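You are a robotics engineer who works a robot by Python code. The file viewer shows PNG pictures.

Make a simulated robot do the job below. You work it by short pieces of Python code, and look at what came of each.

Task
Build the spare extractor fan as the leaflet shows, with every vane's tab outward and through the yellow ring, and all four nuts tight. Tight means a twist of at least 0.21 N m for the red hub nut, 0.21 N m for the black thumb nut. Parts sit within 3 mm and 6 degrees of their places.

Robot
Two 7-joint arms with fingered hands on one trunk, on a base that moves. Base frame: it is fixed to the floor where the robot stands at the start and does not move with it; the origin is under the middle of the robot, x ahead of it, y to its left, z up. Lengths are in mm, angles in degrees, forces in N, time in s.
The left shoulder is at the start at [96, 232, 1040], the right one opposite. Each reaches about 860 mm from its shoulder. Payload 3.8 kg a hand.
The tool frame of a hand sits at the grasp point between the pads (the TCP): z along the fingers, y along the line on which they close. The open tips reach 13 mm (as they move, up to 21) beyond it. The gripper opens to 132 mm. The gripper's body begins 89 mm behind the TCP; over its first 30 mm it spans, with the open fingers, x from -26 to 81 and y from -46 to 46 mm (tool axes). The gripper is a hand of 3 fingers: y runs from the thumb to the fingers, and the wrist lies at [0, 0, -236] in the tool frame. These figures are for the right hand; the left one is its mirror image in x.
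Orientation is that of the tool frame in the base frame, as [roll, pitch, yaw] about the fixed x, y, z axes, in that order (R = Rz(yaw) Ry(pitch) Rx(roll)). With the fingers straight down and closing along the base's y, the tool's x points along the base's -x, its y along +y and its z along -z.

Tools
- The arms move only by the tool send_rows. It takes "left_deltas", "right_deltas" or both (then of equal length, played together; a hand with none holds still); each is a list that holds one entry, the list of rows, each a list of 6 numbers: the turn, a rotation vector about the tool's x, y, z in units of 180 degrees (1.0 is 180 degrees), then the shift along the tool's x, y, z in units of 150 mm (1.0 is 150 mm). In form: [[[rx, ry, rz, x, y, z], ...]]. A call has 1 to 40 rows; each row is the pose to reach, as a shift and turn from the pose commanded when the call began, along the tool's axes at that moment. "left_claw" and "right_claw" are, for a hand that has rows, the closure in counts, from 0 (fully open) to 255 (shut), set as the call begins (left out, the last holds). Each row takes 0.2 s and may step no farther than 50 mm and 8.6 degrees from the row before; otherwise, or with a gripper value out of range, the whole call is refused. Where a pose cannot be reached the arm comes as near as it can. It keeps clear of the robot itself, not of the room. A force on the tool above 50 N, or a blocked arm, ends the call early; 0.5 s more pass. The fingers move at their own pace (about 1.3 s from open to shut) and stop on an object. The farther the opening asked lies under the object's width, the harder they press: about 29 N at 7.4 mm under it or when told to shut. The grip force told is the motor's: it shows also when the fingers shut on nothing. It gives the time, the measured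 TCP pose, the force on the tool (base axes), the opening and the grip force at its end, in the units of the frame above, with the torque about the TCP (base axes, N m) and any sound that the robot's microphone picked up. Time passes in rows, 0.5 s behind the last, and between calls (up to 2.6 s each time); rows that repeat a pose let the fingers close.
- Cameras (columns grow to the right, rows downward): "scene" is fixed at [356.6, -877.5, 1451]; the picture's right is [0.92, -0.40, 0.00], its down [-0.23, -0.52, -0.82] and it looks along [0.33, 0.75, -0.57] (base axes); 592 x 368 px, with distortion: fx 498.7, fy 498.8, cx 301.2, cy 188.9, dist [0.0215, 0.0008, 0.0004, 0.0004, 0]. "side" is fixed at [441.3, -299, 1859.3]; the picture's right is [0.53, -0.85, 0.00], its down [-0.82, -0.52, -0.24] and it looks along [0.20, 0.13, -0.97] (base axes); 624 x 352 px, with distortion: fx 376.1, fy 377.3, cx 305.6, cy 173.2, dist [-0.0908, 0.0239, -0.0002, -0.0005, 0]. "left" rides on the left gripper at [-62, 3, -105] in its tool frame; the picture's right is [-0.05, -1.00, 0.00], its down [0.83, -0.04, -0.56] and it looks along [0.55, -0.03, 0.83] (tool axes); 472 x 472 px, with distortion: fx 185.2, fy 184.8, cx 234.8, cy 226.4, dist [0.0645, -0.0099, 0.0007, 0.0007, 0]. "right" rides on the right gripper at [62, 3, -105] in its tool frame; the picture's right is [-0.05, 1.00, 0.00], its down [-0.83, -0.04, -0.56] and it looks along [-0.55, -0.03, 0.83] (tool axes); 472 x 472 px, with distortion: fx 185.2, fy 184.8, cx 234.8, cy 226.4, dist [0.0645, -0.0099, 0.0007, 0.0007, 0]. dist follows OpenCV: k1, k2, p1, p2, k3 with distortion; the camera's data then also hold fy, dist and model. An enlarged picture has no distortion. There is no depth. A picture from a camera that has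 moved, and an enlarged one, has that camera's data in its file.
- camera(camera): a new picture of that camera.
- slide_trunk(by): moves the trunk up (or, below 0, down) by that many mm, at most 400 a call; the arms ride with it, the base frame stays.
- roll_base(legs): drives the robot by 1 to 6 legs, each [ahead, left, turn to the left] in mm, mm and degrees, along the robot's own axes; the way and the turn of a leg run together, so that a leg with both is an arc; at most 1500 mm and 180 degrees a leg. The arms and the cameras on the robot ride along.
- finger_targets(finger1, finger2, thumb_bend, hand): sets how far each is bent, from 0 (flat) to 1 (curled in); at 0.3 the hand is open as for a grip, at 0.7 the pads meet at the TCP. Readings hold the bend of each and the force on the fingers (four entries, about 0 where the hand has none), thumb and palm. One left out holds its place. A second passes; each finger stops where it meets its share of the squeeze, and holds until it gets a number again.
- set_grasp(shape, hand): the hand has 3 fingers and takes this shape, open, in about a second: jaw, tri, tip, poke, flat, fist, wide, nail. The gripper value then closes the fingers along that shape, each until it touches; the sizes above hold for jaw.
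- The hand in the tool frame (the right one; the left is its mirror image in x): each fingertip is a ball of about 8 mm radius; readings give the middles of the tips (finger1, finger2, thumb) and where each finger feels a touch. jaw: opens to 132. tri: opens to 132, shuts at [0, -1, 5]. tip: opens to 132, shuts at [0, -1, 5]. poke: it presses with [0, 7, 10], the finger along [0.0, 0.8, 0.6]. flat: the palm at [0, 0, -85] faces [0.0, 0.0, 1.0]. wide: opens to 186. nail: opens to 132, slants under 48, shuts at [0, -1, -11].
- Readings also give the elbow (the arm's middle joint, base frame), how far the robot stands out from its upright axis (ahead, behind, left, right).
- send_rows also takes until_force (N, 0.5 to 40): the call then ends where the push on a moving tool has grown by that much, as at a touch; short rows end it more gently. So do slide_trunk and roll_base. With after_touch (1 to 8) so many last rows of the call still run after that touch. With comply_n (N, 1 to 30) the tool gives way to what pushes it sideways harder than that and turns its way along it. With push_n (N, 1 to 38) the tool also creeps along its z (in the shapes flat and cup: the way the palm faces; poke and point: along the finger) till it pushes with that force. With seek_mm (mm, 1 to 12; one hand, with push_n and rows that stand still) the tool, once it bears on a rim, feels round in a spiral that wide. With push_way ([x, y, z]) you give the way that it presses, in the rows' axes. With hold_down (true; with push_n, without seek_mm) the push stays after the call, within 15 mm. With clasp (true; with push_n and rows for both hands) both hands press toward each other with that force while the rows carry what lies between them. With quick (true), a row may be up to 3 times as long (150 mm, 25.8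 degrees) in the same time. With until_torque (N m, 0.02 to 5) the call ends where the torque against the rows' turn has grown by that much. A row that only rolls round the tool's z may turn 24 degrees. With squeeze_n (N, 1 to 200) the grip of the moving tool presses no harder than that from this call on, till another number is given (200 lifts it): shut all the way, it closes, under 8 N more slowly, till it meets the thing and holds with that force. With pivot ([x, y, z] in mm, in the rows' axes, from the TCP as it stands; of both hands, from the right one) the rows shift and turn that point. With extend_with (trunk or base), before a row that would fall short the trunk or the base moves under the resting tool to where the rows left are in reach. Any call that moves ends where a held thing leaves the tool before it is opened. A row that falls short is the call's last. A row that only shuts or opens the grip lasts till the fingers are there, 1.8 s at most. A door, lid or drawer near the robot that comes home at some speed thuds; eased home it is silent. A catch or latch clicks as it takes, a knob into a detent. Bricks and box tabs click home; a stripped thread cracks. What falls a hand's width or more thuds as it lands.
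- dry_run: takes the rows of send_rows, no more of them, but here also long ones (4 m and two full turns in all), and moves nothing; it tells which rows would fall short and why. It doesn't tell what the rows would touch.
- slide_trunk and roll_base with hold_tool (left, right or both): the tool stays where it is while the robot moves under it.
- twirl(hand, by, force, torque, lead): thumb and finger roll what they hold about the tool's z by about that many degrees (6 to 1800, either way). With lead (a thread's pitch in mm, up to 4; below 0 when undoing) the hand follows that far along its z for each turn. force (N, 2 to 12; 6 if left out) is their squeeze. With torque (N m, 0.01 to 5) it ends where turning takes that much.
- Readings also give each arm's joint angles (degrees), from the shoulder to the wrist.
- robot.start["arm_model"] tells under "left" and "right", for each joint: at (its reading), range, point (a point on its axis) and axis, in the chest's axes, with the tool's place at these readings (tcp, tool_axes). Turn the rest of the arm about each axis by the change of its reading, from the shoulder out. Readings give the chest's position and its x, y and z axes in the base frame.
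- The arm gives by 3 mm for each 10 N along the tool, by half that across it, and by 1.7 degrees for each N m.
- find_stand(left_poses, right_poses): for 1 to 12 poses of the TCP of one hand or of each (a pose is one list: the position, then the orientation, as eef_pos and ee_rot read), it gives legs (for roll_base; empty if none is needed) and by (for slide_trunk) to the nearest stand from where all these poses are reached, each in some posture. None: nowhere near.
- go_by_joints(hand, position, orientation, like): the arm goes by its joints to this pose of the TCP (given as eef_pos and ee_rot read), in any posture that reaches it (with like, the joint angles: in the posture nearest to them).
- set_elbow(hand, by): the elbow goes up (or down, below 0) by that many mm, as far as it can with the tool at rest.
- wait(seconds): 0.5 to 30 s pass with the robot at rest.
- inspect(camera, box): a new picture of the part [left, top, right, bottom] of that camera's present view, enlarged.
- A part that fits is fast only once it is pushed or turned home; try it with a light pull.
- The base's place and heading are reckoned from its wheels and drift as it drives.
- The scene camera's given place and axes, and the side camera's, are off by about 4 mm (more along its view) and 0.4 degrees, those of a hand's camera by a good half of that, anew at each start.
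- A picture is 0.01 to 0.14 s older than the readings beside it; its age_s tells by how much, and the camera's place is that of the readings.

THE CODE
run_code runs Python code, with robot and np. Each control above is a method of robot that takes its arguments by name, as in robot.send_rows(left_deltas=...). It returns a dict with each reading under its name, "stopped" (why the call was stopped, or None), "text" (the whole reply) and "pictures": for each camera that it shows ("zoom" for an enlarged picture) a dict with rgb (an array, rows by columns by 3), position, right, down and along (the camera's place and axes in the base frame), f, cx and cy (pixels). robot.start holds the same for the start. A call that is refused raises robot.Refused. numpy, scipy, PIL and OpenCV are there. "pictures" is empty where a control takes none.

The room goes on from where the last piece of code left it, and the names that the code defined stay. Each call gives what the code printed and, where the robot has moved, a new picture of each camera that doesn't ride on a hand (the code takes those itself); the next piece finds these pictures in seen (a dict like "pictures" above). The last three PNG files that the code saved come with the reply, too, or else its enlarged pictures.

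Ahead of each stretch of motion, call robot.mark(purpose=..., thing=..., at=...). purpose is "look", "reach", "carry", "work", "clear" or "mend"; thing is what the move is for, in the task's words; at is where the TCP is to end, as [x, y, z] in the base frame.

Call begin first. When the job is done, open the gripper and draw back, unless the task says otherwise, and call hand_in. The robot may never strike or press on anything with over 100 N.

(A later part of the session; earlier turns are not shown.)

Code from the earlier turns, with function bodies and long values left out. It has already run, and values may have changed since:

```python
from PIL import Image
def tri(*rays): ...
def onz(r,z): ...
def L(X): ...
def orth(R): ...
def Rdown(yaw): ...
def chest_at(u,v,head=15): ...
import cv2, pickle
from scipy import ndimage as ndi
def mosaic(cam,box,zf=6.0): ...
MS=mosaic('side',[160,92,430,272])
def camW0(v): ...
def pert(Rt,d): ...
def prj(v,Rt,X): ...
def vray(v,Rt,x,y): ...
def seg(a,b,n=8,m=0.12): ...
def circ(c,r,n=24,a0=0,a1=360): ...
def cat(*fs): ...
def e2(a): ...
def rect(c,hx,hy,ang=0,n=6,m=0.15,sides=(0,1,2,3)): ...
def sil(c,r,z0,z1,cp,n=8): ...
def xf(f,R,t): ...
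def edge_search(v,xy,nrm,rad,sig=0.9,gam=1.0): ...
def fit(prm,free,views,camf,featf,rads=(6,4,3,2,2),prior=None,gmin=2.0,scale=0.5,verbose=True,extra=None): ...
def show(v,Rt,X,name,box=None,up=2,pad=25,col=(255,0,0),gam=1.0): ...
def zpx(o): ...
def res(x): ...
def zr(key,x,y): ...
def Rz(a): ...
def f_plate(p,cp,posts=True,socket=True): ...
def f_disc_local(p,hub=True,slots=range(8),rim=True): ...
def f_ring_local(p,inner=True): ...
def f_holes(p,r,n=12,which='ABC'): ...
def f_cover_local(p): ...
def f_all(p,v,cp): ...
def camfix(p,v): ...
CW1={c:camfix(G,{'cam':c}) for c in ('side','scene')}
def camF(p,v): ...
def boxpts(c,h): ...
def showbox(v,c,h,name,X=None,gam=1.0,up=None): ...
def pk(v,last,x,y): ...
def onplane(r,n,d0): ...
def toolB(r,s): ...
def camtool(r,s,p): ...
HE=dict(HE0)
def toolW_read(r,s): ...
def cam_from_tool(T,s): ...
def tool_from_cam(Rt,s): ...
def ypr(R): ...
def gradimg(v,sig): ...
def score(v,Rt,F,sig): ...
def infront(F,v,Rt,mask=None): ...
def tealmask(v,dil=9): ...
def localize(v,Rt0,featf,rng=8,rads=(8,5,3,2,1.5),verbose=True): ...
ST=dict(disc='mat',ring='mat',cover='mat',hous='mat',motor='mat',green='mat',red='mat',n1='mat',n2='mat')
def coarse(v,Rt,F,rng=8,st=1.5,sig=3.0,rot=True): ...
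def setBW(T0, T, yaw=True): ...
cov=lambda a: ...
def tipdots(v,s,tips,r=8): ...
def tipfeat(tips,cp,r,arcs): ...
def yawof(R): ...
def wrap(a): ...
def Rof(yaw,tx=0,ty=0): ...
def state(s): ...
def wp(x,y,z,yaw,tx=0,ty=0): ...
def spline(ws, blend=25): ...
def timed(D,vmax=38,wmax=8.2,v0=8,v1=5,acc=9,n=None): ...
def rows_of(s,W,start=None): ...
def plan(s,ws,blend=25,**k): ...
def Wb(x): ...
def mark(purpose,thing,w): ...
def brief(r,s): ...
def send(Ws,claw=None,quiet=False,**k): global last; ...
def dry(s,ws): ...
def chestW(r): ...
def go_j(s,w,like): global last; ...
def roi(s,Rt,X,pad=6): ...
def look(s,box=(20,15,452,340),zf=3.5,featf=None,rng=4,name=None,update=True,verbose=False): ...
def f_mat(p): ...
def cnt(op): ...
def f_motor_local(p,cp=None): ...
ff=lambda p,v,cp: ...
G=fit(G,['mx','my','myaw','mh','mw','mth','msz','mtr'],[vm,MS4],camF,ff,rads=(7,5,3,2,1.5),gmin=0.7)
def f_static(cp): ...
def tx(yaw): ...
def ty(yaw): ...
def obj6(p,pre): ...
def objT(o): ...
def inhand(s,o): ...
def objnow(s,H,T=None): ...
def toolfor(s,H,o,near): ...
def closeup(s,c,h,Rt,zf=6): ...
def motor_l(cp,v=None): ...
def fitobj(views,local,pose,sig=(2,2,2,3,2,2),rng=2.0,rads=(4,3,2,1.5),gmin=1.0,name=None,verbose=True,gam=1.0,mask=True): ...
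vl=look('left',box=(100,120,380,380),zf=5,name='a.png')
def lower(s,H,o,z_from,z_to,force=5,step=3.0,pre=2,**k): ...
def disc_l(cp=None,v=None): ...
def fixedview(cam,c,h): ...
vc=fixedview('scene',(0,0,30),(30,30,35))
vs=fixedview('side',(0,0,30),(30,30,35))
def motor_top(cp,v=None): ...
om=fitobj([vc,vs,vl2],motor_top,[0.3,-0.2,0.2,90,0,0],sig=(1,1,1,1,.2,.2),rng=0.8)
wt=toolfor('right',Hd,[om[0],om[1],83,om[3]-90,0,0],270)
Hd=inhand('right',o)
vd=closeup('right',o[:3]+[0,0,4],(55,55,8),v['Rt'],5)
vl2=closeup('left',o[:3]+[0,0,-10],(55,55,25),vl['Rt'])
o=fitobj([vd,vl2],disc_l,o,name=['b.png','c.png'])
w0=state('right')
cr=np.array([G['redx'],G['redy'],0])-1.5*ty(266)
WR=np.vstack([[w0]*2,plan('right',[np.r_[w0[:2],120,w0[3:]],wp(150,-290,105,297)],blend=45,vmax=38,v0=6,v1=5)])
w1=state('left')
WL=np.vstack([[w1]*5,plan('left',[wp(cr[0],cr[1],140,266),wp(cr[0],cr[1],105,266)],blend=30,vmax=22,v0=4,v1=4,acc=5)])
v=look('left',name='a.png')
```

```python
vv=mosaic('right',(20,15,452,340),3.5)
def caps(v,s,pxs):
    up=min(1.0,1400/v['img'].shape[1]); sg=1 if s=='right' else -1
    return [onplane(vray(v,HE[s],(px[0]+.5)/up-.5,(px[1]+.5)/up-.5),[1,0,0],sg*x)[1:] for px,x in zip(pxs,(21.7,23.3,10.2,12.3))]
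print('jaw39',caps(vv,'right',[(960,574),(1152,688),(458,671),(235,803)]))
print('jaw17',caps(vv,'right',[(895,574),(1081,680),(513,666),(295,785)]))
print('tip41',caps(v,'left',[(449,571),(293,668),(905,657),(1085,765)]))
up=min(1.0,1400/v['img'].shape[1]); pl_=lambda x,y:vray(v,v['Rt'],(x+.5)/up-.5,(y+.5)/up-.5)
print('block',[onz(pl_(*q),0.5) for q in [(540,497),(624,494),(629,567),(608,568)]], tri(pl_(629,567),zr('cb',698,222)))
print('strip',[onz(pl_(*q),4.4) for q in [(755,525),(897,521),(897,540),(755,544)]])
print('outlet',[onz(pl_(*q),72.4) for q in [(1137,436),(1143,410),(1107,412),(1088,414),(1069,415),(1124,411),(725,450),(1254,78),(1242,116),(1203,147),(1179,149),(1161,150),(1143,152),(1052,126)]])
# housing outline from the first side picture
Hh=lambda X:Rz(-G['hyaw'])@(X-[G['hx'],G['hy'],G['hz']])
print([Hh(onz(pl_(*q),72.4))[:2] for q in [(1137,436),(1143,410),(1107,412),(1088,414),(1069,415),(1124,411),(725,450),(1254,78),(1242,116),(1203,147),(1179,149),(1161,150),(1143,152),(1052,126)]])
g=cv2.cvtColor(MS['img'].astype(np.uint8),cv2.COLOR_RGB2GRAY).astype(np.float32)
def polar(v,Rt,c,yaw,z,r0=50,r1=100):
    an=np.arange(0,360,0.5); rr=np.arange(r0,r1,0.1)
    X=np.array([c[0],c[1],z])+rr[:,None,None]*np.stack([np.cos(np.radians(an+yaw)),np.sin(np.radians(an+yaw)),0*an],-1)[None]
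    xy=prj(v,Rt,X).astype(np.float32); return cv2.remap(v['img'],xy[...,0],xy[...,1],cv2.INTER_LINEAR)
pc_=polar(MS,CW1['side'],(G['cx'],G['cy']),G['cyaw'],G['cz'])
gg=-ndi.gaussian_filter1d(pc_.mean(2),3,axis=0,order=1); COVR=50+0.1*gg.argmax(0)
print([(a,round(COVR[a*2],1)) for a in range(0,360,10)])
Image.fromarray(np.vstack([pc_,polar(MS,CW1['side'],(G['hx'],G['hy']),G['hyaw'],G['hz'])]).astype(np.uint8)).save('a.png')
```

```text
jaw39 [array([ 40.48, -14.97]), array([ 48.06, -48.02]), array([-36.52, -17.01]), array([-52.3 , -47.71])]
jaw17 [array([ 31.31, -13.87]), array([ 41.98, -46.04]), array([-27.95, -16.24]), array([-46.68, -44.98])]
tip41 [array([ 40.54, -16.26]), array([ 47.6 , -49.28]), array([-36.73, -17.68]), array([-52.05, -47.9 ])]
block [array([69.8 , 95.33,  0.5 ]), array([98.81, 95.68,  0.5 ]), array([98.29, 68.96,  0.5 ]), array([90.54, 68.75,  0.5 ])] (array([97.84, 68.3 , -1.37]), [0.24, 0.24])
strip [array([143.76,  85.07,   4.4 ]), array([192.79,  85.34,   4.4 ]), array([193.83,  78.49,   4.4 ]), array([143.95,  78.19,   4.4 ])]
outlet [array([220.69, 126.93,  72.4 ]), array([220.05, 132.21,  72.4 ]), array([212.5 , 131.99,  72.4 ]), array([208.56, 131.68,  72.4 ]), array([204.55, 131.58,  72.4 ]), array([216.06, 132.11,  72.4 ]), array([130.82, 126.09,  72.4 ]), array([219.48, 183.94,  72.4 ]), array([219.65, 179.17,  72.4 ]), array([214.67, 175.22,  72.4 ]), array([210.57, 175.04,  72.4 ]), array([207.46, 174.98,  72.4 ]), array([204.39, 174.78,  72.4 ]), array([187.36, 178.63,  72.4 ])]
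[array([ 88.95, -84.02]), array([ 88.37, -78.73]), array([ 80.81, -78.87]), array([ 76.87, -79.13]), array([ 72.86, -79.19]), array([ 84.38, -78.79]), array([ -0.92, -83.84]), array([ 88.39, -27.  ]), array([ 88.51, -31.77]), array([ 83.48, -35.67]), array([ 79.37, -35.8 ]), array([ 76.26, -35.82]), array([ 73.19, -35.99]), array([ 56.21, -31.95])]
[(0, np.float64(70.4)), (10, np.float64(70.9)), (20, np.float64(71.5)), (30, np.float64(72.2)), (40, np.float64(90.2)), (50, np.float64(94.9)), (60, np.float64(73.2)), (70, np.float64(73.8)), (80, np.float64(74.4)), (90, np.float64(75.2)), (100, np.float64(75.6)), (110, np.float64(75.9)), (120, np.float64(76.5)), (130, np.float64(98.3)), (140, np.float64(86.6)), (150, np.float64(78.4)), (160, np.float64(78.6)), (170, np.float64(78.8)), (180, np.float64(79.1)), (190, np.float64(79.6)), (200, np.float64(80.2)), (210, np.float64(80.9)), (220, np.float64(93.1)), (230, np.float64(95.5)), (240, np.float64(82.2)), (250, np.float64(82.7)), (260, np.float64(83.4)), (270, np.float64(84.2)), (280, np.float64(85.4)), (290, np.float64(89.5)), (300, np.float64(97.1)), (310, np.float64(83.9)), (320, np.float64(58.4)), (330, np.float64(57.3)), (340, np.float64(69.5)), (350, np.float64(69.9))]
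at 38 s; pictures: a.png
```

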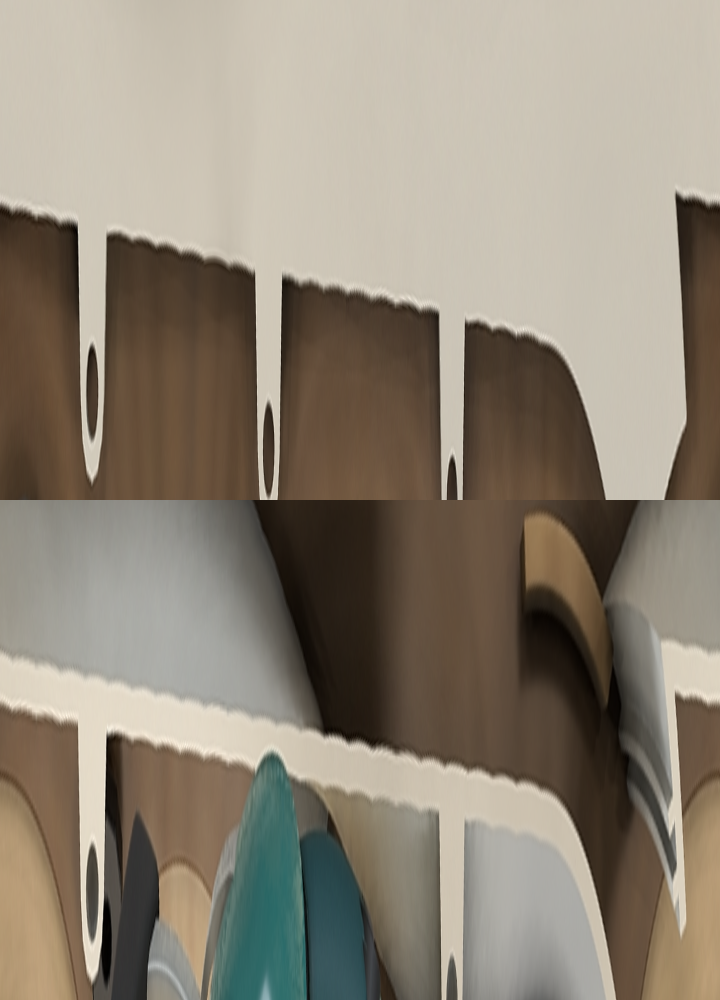

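```python
OPS=[0,17.5,39.3,54,132]
FT=dict(tip=[(8,5),(16.6,5),(27,5),(34.8,5),(74,5)],dip=[(24,-13.3),(31.3,-13.9),(40.5,-15.3),(46.7,-16.1),(67.1,-21.2)],pip=[(36.5,-44),(42,-46),(48,-48.3),(51.6,-49.9),(54.6,-53.2)])
TT=dict(tip=[(-9,4),(-17.6,3.6),(-28.5,3.8),(-36.2,4),(-75.5,4.2)],dip=[(-21.3,-15.3),(-28,-16.2),(-36.5,-17.1),(-42.5,-17.7),(-70.4,-18.7)],pip=[(-41.8,-42.7),(-46.7,-45),(-52.3,-47.7),(-55.9,-49.4),(-56,-50.2)])
def jt(T,k,op): a=np.array(T[k]); return np.array([np.interp(op,OPS,a[:,0]),np.interp(op,OPS,a[:,1])])
def sd_caps(Pt,a,b,r):
    d=b-a; u=((Pt-a)@d/(d@d)).clip(0,1); return np.linalg.norm(Pt-a-u[:,None]*d,axis=1)-r
def sd_cylx(Pt,c,r,h):
    q=np.stack([np.linalg.norm(Pt[:,1:]-c[1:],axis=1)-r,np.abs(Pt[:,0]-c[0])-h],1); return np.linalg.norm(np.maximum(q,0),axis=1)+np.minimum(q.max(1),0)
def sd_box(Pt,lo,hi):
    lo=np.array(lo,float);hi=np.array(hi,float); q=np.abs(Pt-(lo+hi)/2)-(hi-lo)/2; return np.linalg.norm(np.maximum(q,0),axis=1)+np.minimum(q.max(1),0)
def hand_sd(Pt,op,s):
    ds={}
    for nm,T,x,k in (('fa',FT,12.2,1),('fb',FT,-12.2,1),('th',TT,0,1.06)):
        t,d,p_=[np.r_[x,jt(T,j,op)] for j in ('tip','dip','pip')]; sg=np.sign(p_[1]); b=np.array([x,sg*29,-96])
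        e=(t-d)/np.linalg.norm(t-d); no=np.array([0,e[2],-e[1]])*sg
        ds[nm+'_tip']=np.minimum(sd_caps(Pt,t,d,8*k),np.linalg.norm(Pt-(t+6.3*no+2.5*e),axis=1)-3.8)
        ds[nm+'_dip']=np.minimum(sd_cylx(Pt,d,9.7*k,9.7*k),sd_caps(Pt,d,p_,9.4*k))
        ds[nm+'_pip']=np.minimum(sd_cylx(Pt,p_,11.8*k,11.4*k),sd_caps(Pt,p_,b,11.3*k))
    ds['palm']=sd_box(Pt,[-30,-46,-140],[30,46,-85]); sg=1 if s=='right' else -1
    ds['cam']=sd_box(Pt*[sg,1,1],[26,-20,-140],[83,20,-89]); ds['back']=sd_box(Pt*[sg,1,1],[-50,-20,-150],[-26,20,-100])
    return ds
def pc_box(lo,hi,st=1.0):
    xs=np.linspace(lo[0],hi[0],max(2,int((hi[0]-lo[0])/st)+1)); ys=np.linspace(lo[1],hi[1],max(2,int((hi[1]-lo[1])/st)+1)); zs=np.linspace(lo[2],hi[2],max(2,int((hi[2]-lo[2])/st)+1))
    X=np.stack(np.meshgrid(xs,ys,zs,indexing='ij'),-1).reshape(-1,3); m=(X[:,0]==xs[0])|(X[:,0]==xs[-1])|(X[:,1]==ys[0])|(X[:,1]==ys[-1])|(X[:,2]==zs[-1]); return X[m]
def pc_cyl(c,r,z0,z1,st=1.0,top=True):
    a=np.linspace(0,2*np.pi,max(12,int(2*np.pi*r/st)),endpoint=False); ring=np.stack([np.cos(a),np.sin(a),0*a],1)
    out=[ring*r+[c[0],c[1],z] for z in np.linspace(z0,z1,int((z1-z0)/st)+2)]
    if top: out+=[ring*q+[c[0],c[1],z1] for q in np.arange(0,r,2*st)]
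    return np.concatenate(out)
def pc_vane(c,al,zb):
    X=np.stack(np.meshgrid(np.linspace(-14,14,29),[-2,2],np.arange(0,35.1,0.8),indexing='ij'),-1).reshape(-1,3); s_,h=X[:,0],X[:,2]
    body=h<=np.minimum(27.6,13.3+(s_+14)*14.3/9.8); tab=(h<=34.8)&(s_>=0.4+np.maximum(h-30.2,0)*0.3)&(s_<=11.1-np.maximum(h-30.2,0)*0.3)
    X[:,1]*=1-0.7*np.clip((h-30.2)/4.5,0,1); X=X[body|tab]; return X@Rz(al).T+[c[0],c[1],zb]
def hR(a): return 70.4+13.8*a/270
def pc_hous(x,y,z,yaw):
    a=np.arange(-23,270,0.8); o=[np.stack([np.cos(np.radians(a)),np.sin(np.radians(a))],1)*(hR(a)-k)[:,None] for k in (0,2.5,5)]
    for vv_ in (-84,-81.5,-79): o.append(np.stack([np.arange(0,88.5,1.),np.full(89,vv_)],1))
    for vv_ in (-27,-32): o.append(np.stack([np.arange(57,88.5,1.),np.full(32,vv_)],1))
    for uu in (73,76,80.5,84): o+=[np.array([[uu,-36.],[uu,-75],[uu,-34],[uu,-77]])]
    for b in 'ABC':
        c=np.array([G[b+'x'],G[b+'y']]); e=c/np.linalg.norm(c); n=np.array([-e[1],e[0]]); an=np.linspace(-np.pi/2,np.pi/2,25)[:,None]
        o.append(c+9*(np.cos(an)*e+np.sin(an)*n)); o+=[c-e*np.arange(0,18.)[:,None]+sg*9*n for sg in (1,-1)]
    o=np.concatenate(o); X=np.concatenate([np.c_[o,np.full(len(o),-h)] for h in np.arange(0,78,1.5)]); return X@Rz(yaw).T+[x,y,z]
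RACK={(i,j):(G['rx']+(-29,29)[i],G['ry']+57-38*j,(0,0,0,180,180,180,0,0)[4*i+j]) for i in (0,1) for j in range(4)}
def slotpose(k): return np.array([G['dx'],G['dy'],0])+e2(45*k+G['dyaw'])*G['dsr'],(45*k+G['dyaw']+G['dsa'])%360
INRACK=set(RACK); INDISC=set()
def obstacles():
    O={'post'+a:pc_cyl((G[a+'x'],G[a+'y']),4,0,94.4) for a in 'ABC'}
    O['blocks']=np.concatenate([pc_box([68.5,90,-5],[98.3,98.3,0.3]),pc_box([90,68.5,-5],[98.3,98.3,0.3]),pc_box([-98.3,90,-5],[-68.5,98.3,0.3]),pc_box([68.5,-98.3,-5],[98.3,-90,0.3])])
    O['strip']=pc_box([143.5,78,-5],[194,86,4.4]); O['rack']=pc_box([118,-100.3,-5],[220,46,7.4],1.3)
    O['strip2']=pc_box([143.5,174,-5],[194,182,4.4])
    for k in INRACK: O['rv%d%d'%k]=pc_vane(RACK[k][:2],RACK[k][2],7.4)
    for k in INDISC: O['dv%d'%k]=pc_vane(*slotpose(k),G['dz'])
    O['hous']=pc_hous(G['hx'],G['hy'],G['hz'],G['hyaw'])
    for n in ('red','n1','n2','n3'):
        if ST.get(n)=='mat': O[n]=pc_cyl((G[n+'x'],G[n+'y']),14,-2,9.5)
    if ST['green']=='mat': O['green']=pc_cyl((G['gx'],G['gy']),29,-5,10)
    if ST['disc']=='on': O['disc']=pc_cyl((G['dx'],G['dy']),59,30,G['dz'],1.3); O['hub']=pc_cyl((G['dx'],G['dy']),14,36,67.5)
    return O
def clear(s,w,op,O,skip=(),top=3):
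    R=Rof(*w[3:]); out=[]
    for k,X in O.items():
        if k in skip: continue
        Pt=(X-w[:3])@R; Pt=Pt[(np.abs(Pt[:,0])<100)&(np.abs(Pt[:,1])<125)&(Pt[:,2]<35)]
        if not len(Pt): continue
        d=hand_sd(Pt,op,s); j=min(d,key=lambda a:d[a].min()); out.append((round(float(d[j].min()),1),k,j))
    return sorted(out)[:top]
G.update(n3x=206.5,n3y=312.8,n3z=9.5); ST['n3']='mat'
O=obstacles()
for psi in range(40,361,10):
    c=np.array([G['redx'],G['redy'],0])-1.0*ty(psi); print(psi,clear('left',wp(c[0],c[1],10.5,psi),29,O))
```

```text
40 [(-9.6, 'hous', 'th_pip'), (-6.2, 'strip', 'fa_tip'), (1.9, 'red', 'th_tip')]
50 [(-2.5, 'strip', 'fa_tip'), (-1.4, 'hous', 'th_pip'), (1.9, 'red', 'th_tip')]
60 [(-0.4, 'hous', 'th_pip'), (1.2, 'strip', 'fb_tip'), (1.9, 'red', 'th_tip')]
70 [(-2.7, 'strip', 'fb_tip'), (0.3, 'blocks', 'th_tip'), (1.2, 'hous', 'th_pip')]
80 [(-5.4, 'strip', 'fb_tip'), (-1.8, 'blocks', 'th_tip'), (1.9, 'red', 'th_tip')]
90 [(-6.8, 'strip', 'fb_tip'), (-2.1, 'blocks', 'th_tip'), (1.9, 'red', 'th_tip')]
100 [(-6.2, 'strip', 'fb_tip'), (-2.1, 'blocks', 'th_tip'), (-2.0, 'hous', 'fa_pip')]
110 [(-8.4, 'hous', 'fa_pip'), (-2.4, 'strip', 'fb_tip'), (-2.2, 'blocks', 'th_tip')]
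120 [(-11.2, 'hous', 'fa_pip'), (-2.1, 'blocks', 'th_tip'), (0.9, 'postA', 'th_pip')]
130 [(-11.1, 'hous', 'fa_pip'), (-1.3, 'blocks', 'th_tip'), (0.3, 'postA', 'th_pip')]
140 [(-9.1, 'hous', 'fa_dip'), (1.9, 'blocks', 'th_tip'), (1.9, 'red', 'th_tip')]
150 [(-10.9, 'hous', 'fb_pip'), (1.9, 'red', 'th_tip'), (5.1, 'blocks', 'th_tip')]
160 [(-10.9, 'hous', 'fb_pip'), (1.9, 'red', 'th_tip'), (8.6, 'blocks', 'th_tip')]
170 [(-10.0, 'hous', 'fb_pip'), (1.9, 'red', 'th_tip'), (12.5, 'blocks', 'th_tip')]
180 [(-10.5, 'hous', 'fa_pip'), (1.9, 'red', 'th_tip'), (11.4, 'rv00', 'th_pip')]
190 [(-11.2, 'hous', 'fa_pip'), (1.9, 'red', 'th_tip'), (9.6, 'strip', 'th_tip')]
200 [(-10.3, 'hous', 'fa_pip'), (1.9, 'red', 'th_tip'), (5.4, 'strip', 'th_tip')]
210 [(-9.3, 'hous', 'fb_dip'), (1.3, 'strip', 'th_tip'), (1.9, 'red', 'th_tip')]
220 [(-11.0, 'hous', 'fb_pip'), (-2.5, 'strip', 'th_tip'), (-0.1, 'blocks', 'fa_tip')]
230 [(-10.6, 'hous', 'fb_pip'), (-5.1, 'strip', 'th_tip'), (-2.5, 'blocks', 'fa_tip')]
240 [(-6.0, 'strip', 'th_tip'), (-3.2, 'blocks', 'fa_tip'), (-3.2, 'hous', 'fb_pip')]
250 [(-5.7, 'strip', 'th_tip'), (-3.2, 'blocks', 'fa_tip'), (1.9, 'red', 'th_tip')]
260 [(-3.2, 'blocks', 'fa_tip'), (-2.5, 'strip', 'th_tip'), (1.9, 'red', 'th_tip')]
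270 [(-3.0, 'blocks', 'fa_tip'), (1.6, 'strip', 'th_tip'), (1.9, 'red', 'th_tip')]
280 [(-1.8, 'blocks', 'fa_tip'), (1.9, 'red', 'th_tip'), (4.9, 'postA', 'fa_pip')]
290 [(-3.1, 'blocks', 'fb_tip'), (-1.6, 'hous', 'th_pip'), (1.9, 'red', 'th_tip')]
300 [(-8.2, 'hous', 'th_pip'), (-3.2, 'blocks', 'fb_tip'), (1.9, 'red', 'th_tip')]
310 [(-11.9, 'hous', 'th_pip'), (-3.1, 'blocks', 'fb_tip'), (1.9, 'red', 'th_tip')]
320 [(-11.6, 'hous', 'th_pip'), (-3.2, 'blocks', 'fb_tip'), (1.9, 'red', 'th_tip')]
330 [(-9.8, 'hous', 'th_dip'), (-2.4, 'blocks', 'fb_tip'), (1.9, 'red', 'th_tip')]
340 [(-9.5, 'hous', 'th_dip'), (-0.4, 'blocks', 'fb_tip'), (1.9, 'red', 'th_tip')]
350 [(-9.9, 'hous', 'th_dip'), (1.9, 'red', 'th_tip'), (2.0, 'blocks', 'fb_tip')]
360 [(-10.0, 'hous', 'th_dip'), (1.5, 'strip', 'fa_tip'), (1.9, 'red', 'th_tip')]
at 38 s; pictures: none, as the robot has not moved
```

```python
Os={k:O[k][np.linalg.norm(O[k][:,:2]-[122,96],axis=1)<80] for k in ('hous','strip','blocks','red','postA')}
res=[]
for psi in (52,56,60,64,272,276,280,284):
  for z in (11,12):
    for op in (26,28):
      for dy in (-2,-1,0):
        for dx in (-1,0,1):
          c=np.array([G['redx'],G['redy'],0])+dy*ty(psi)+dx*tx(psi); cl=clear('left',wp(c[0],c[1],z,psi),op,Os,top=5); res.append((cl[0][0],psi,z,op,dy,dx,cl))
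for r_ in sorted(res,reverse=True)[:8]: print(r_)
print()
INDISC=set(); order=[7,0,1,2,3,6,5,4]
for n,k in enumerate(order):
    c,al=slotpose(k); psi=al+180 if n<5 else al; O2={kk:vv_ for kk,vv_ in obstacles().items() if kk.startswith(('dv','post','hub','disc'))}
    cc=c+1.5*e2(al); print(k,round(al),round(psi%360),clear('left',wp(cc[0],cc[1],36+17.5+5,psi),0,O2),clear('left',wp(cc[0],cc[1],36+17.5+5,psi),9,O2)); INDISC.add(k)
INDISC=set()
```

```text
(0.6, 284, 12, 28, -2, -1, [(0.6, 'blocks', 'fa_tip'), (0.6, 'red', 'fa_tip'), (2.6, 'hous', 'th_pip'), (7.5, 'postA', 'fa_pip'), (8.7, 'strip', 'th_tip')])
(0.5, 64, 12, 28, -1, -1, [(0.5, 'hous', 'th_pip'), (1.1, 'strip', 'fb_tip'), (1.4, 'red', 'th_tip'), (2.4, 'blocks', 'th_tip'), (16.7, 'postA', 'cam')])
(0.5, 64, 11, 28, -1, -1, [(0.5, 'hous', 'th_pip'), (0.7, 'strip', 'fb_tip'), (1.4, 'red', 'th_tip'), (1.7, 'blocks', 'th_tip'), (16.3, 'postA', 'cam')])
(0.4, 284, 12, 26, -1, -1, [(0.4, 'red', 'th_tip'), (0.6, 'blocks', 'fa_tip'), (2.9, 'hous', 'th_pip'), (7.0, 'postA', 'fa_pip'), (8.2, 'strip', 'th_tip')])
(0.4, 64, 12, 28, 0, -1, [(0.4, 'red', 'th_tip'), (0.6, 'strip', 'fb_tip'), (1.3, 'hous', 'th_pip'), (2.4, 'blocks', 'th_tip'), (17.6, 'postA', 'cam')])
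(0.4, 64, 12, 26, -1, 1, [(0.4, 'hous', 'th_pip'), (0.4, 'red', 'th_tip'), (0.5, 'strip', 'fb_tip'), (3.8, 'blocks', 'th_tip'), (16.7, 'postA', 'cam')])
(0.4, 64, 12, 26, -1, 0, [(0.4, 'red', 'th_tip'), (0.6, 'hous', 'th_pip'), (1.1, 'strip', 'fb_tip'), (3.1, 'blocks', 'th_tip'), (16.7, 'postA', 'cam')])
(0.4, 64, 12, 26, -1, -1, [(0.4, 'red', 'th_tip'), (0.9, 'hous', 'th_pip'), (1.7, 'strip', 'fb_tip'), (2.4, 'blocks', 'th_tip'), (16.7, 'postA', 'cam')])

7 290 110 [(7.7, 'disc', 'fa_tip'), (14.4, 'hub', 'th_dip'), (50.8, 'postC', 'th_pip')] [(7.8, 'disc', 'fa_tip'), (14.4, 'hub', 'th_dip'), (48.5, 'postC', 'th_pip')]
0 335 155 [(1.0, 'dv7', 'th_dip'), (7.7, 'disc', 'fa_tip'), (14.4, 'hub', 'th_dip')] [(-1.8, 'dv7', 'th_dip'), (7.8, 'disc', 'fa_tip'), (13.2, 'postA', 'fa_pip')]
1 20 200 [(1.0, 'dv0', 'th_dip'), (7.7, 'disc', 'fa_tip'), (14.4, 'hub', 'th_dip')] [(-1.8, 'dv0', 'th_dip'), (7.8, 'disc', 'fa_tip'), (14.4, 'hub', 'th_dip')]
2 65 245 [(1.0, 'dv1', 'th_dip'), (7.7, 'disc', 'fa_tip'), (14.4, 'hub', 'th_dip')] [(-1.8, 'dv1', 'th_dip'), (7.8, 'disc', 'fa_tip'), (14.4, 'hub', 'th_dip')]
3 110 290 [(1.0, 'dv2', 'th_dip'), (7.7, 'disc', 'fa_tip'), (14.4, 'hub', 'th_dip')] [(-1.8, 'dv2', 'th_dip'), (7.8, 'disc', 'fa_tip'), (14.4, 'hub', 'th_dip')]
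6 245 245 [(2.8, 'hub', 'fb_dip'), (4.5, 'dv7', 'th_dip'), (7.7, 'disc', 'fa_tip')] [(2.9, 'hub', 'fb_dip'), (3.6, 'dv7', 'th_dip'), (7.8, 'disc', 'fb_tip')]
5 200 200 [(2.8, 'hub', 'fb_dip'), (4.5, 'dv6', 'th_dip'), (7.7, 'disc', 'fa_tip')] [(2.9, 'hub', 'fb_dip'), (3.6, 'dv6', 'th_dip'), (7.8, 'disc', 'fb_tip')]
4 155 155 [(-0.4, 'dv3', 'fa_dip'), (2.8, 'hub', 'fb_dip'), (4.5, 'dv5', 'th_dip')] [(-2.1, 'dv3', 'fa_dip'), (2.9, 'hub', 'fb_dip'), (3.6, 'dv5', 'th_dip')]
at 38 s; pictures: none, as the robot has not moved
```

```python
psi=281.5; cr=np.array([G['redx'],G['redy'],0])-1.5*ty(psi)-0.5*tx(psi)
print([clear('left',wp(cr[0],cr[1],z,psi),28,O,top=2) for z in (90,70,50,30,20,12)])
send({'left':plan('left',[wp(cr[0],cr[1],92,psi),wp(cr[0],cr[1],28,psi)],blend=15,vmax=24,v0=6,v1=3,acc=6)},claw={'left':cnt(28.5)})
v=look('left',name='a.png')
def nut_l(cp=None,v=None,r=13.7):
    fs=[circ([0,0,0],G['nhr'],16)]
    for k in range(12): fs.append(seg(e2(30*k-15)*r,e2(30*k+15)*r,3,0.25))
    return cat(*fs)
vn=closeup('left',(G['redx'],G['redy'],4),(18,18,8),v['Rt']); show(vn,vn['Rt'],xf(nut_l(),Rz(0),[G['redx'],G['redy'],G['redz']])[0],'b.png',up=None,pad=60);
```

```text
[[(19.3, 'postA', 'fa_dip'), (20.1, 'hous', 'th_tip')], [(13.3, 'hous', 'th_dip'), (15.0, 'postA', 'fa_dip')], [(6.4, 'postA', 'fa_pip'), (11.2, 'hous', 'th_dip')], [(5.9, 'hous', 'th_pip'), (6.2, 'postA', 'fa_pip')], [(2.8, 'red', 'fa_tip'), (5.7, 'blocks', 'fa_tip')], [(-0.4, 'blocks', 'fa_tip'), (1.3, 'red', 'fa_tip')]]
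[39.5] left read [126.81  96.21  25.45] yaw -78.5 F [-0.72  0.4   0.4 ] T [-0.01  0.    0.02] open 29.2 grip 0.0 ff [0.1, 0.0, 0.1, 0.0, 0.0, 0.0] q [137.5, 57.7, -96.4, 97.7, -70.4, 79.8, 76.5] tips [[-12.2, 21.7, 5.1], [12.3, 22.1, 5.3], [-0.2, -23.8, 4.2]] trunk 160.0 stopped None
   >> left joints allow a turn about the tool's z of: [250.0, -100.0]
left seen [123.96  96.39  27.17 281.64   0.06  -0.35] d_cmd [ 0.14 -0.15 -0.83  0.14  0.06 -0.35] d_read [-2.85  0.19  1.73] n=230 inl=0.49 sd=[0.02 0.01 0.01 0.06 0.03 0.05]
at 40 s; pictures: scene, side, a.png, b.png
```

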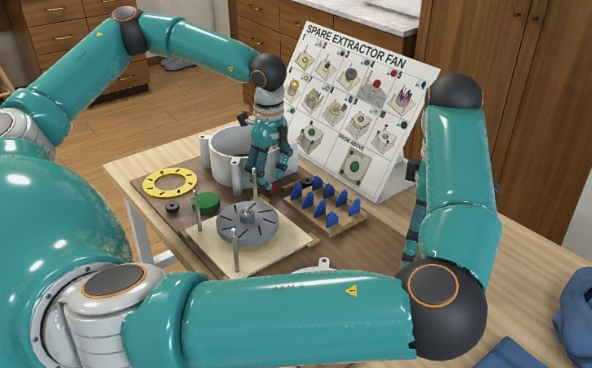

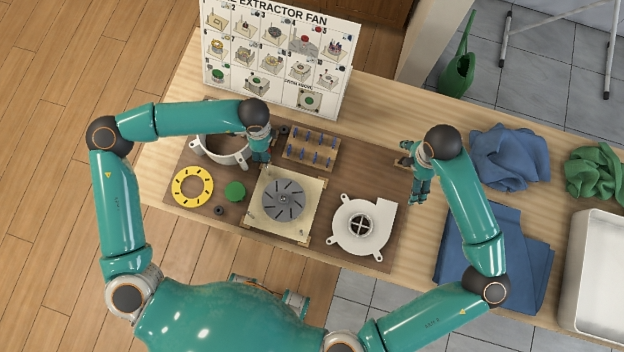

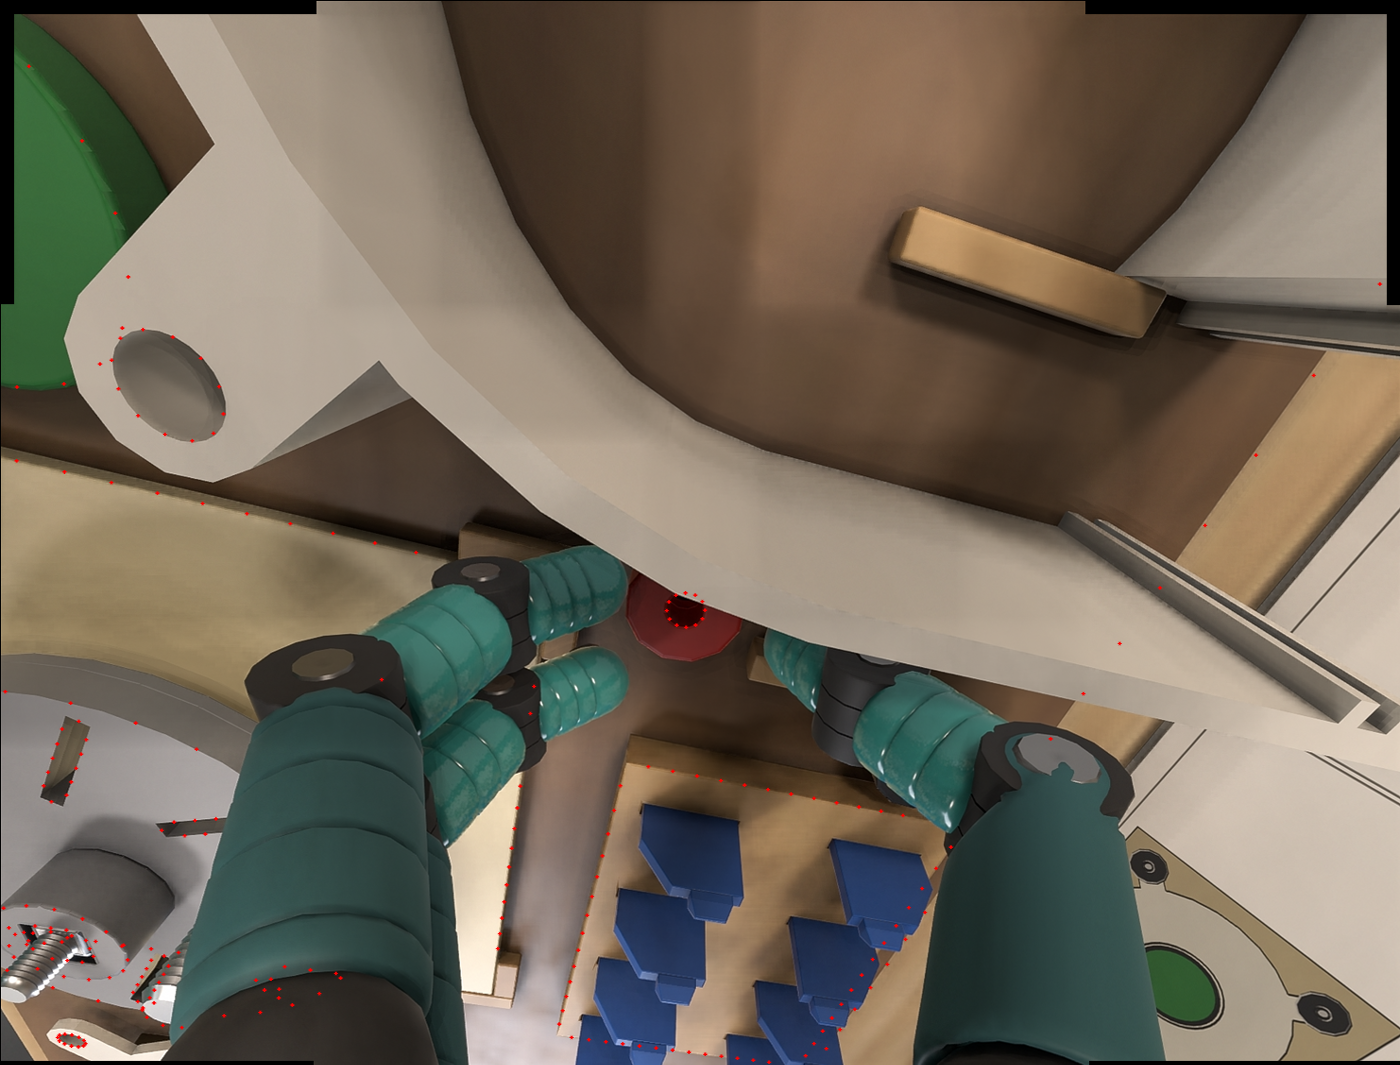

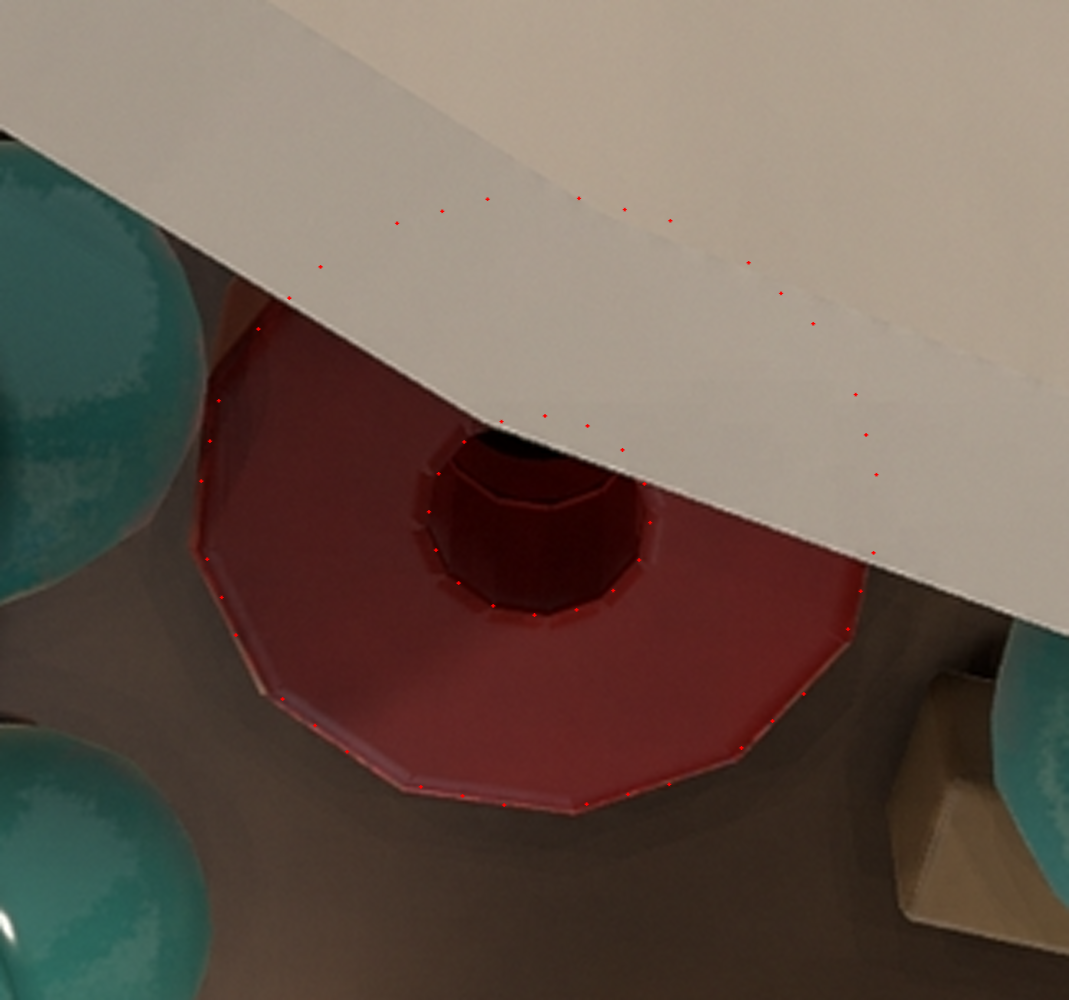

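```python
send({'left':plan('left',[wp(cr[0],cr[1],12.4,psi)],vmax=5,v0=3,v1=2,acc=2)},until_force=4)
send({'left':np.array([state('left')])},claw={'left':255},squeeze_n=12)
ST['red']='hand'
```

```text
[40.6] left read [123.81  97.41  13.05] yaw -78.5 F [ 0.39 -0.1   0.3 ] T [ 0.04 -0.01  0.  ] open 29.2 grip 0.1 ff [0.0, 0.0, 0.0, 0.0, 0.0, 0.0] q [136.0, 57.4, -96.7, 98.0, -71.2, 78.6, 76.7] tips [[-12.2, 21.7, 5.1], [12.3, 22.1, 5.3], [-0.2, -23.8, 4.2]] trunk 160.0 stopped None
   >> left joints allow a turn about the tool's z of: [250.0, -100.0]
[41.5] left read [123.84  97.5   13.35] yaw -78.4 F [0.49 0.29 0.7 ] T [-0.   -0.01  0.01] open 20.5 grip 8.8 ff [1.5, 1.7, 0.1, 0.1, 3.2, 0.0] q [136.0, 57.5, -96.7, 98.0, -71.2, 78.6, 76.7] tips [[-12.1, 17.8, 5.7], [12.4, 19.1, 5.3], [0.3, -19.3, 4.3]] trunk 160.0 stopped None
   >> left joints allow a turn about the tool's z of: [250.0, -100.0]
at 42 s; pictures: scene, side
```

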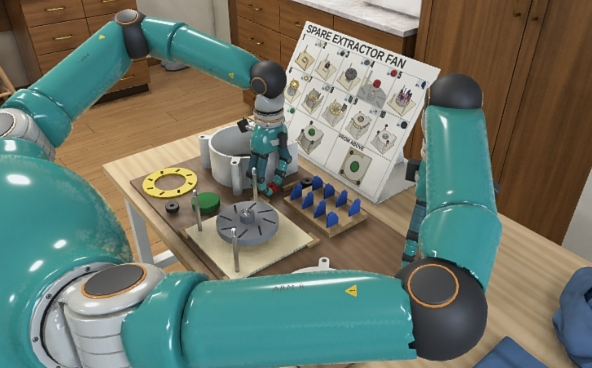

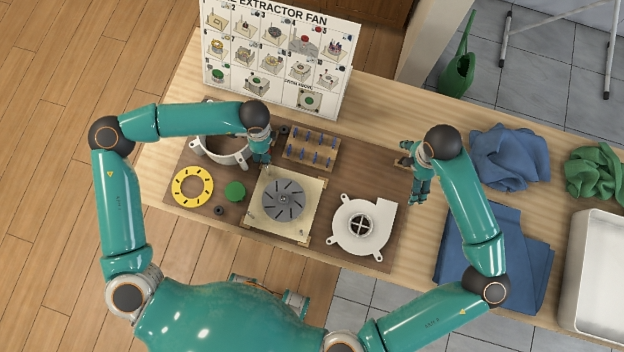

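```python
w0=state('left'); Hn=(Rdown(0).T,np.array([0.,1.4,3.0]))
pt=np.array([G['dx'],G['dy'],0])-1.4*ty(335)
mark('carry','red hub nut',[pt[0],pt[1],80])
W=np.vstack([[w0],plan('left',[np.r_[w0[:2],128,w0[3:]],wp(pt[0],pt[1],128,335),wp(pt[0],pt[1],88,335)],blend=[18,30],vmax=32,v0=4,v1=3,acc=8)])
send({'left':W})
v=look('left',name='a.png')
o=objnow('left',Hn); vn=closeup('left',o[:3]-[0,0,12],(20,20,20),v['Rt']); vc=fixedview('scene',o[:3]-[0,0,15],(30,30,25))
show(vn,vn['Rt'],None,'b.png',box=[0,0,3000,3000],up=None); show(vc,vc['Rt'],None,'c.png',box=[0,0,3000,3000],up=None);
```

```text
[45.2] left read [ 2.02  1.85 89.65] yaw -24.9 F [-0.41  0.    0.  ] T [ 0.01 -0.   -0.02] open 19.5 grip 8.7 ff [3.7, 3.9, 0.0, 0.1, 7.3, 0.1] q [151.8, 49.2, -94.8, 110.6, -59.3, 77.3, 151.3] tips [[-12.1, 17.8, 5.7], [12.4, 19.1, 5.3], [-0.1, -16.6, 4.1]] trunk 160.0 stopped None
   >> left joints allow a turn about the tool's z of: [330.0, -30.0]
left seen [  1.65   1.29  89.5  335.18   0.01   0.35] d_cmd [0.29 0.1  1.5  0.18 0.01 0.35] d_read [-0.37 -0.56 -0.15] n=398 inl=0.61 sd=[0.01 0.01 0.01 0.03 0.04 0.03]
at 45 s; pictures: scene, side, a.png, b.png, c.png
```

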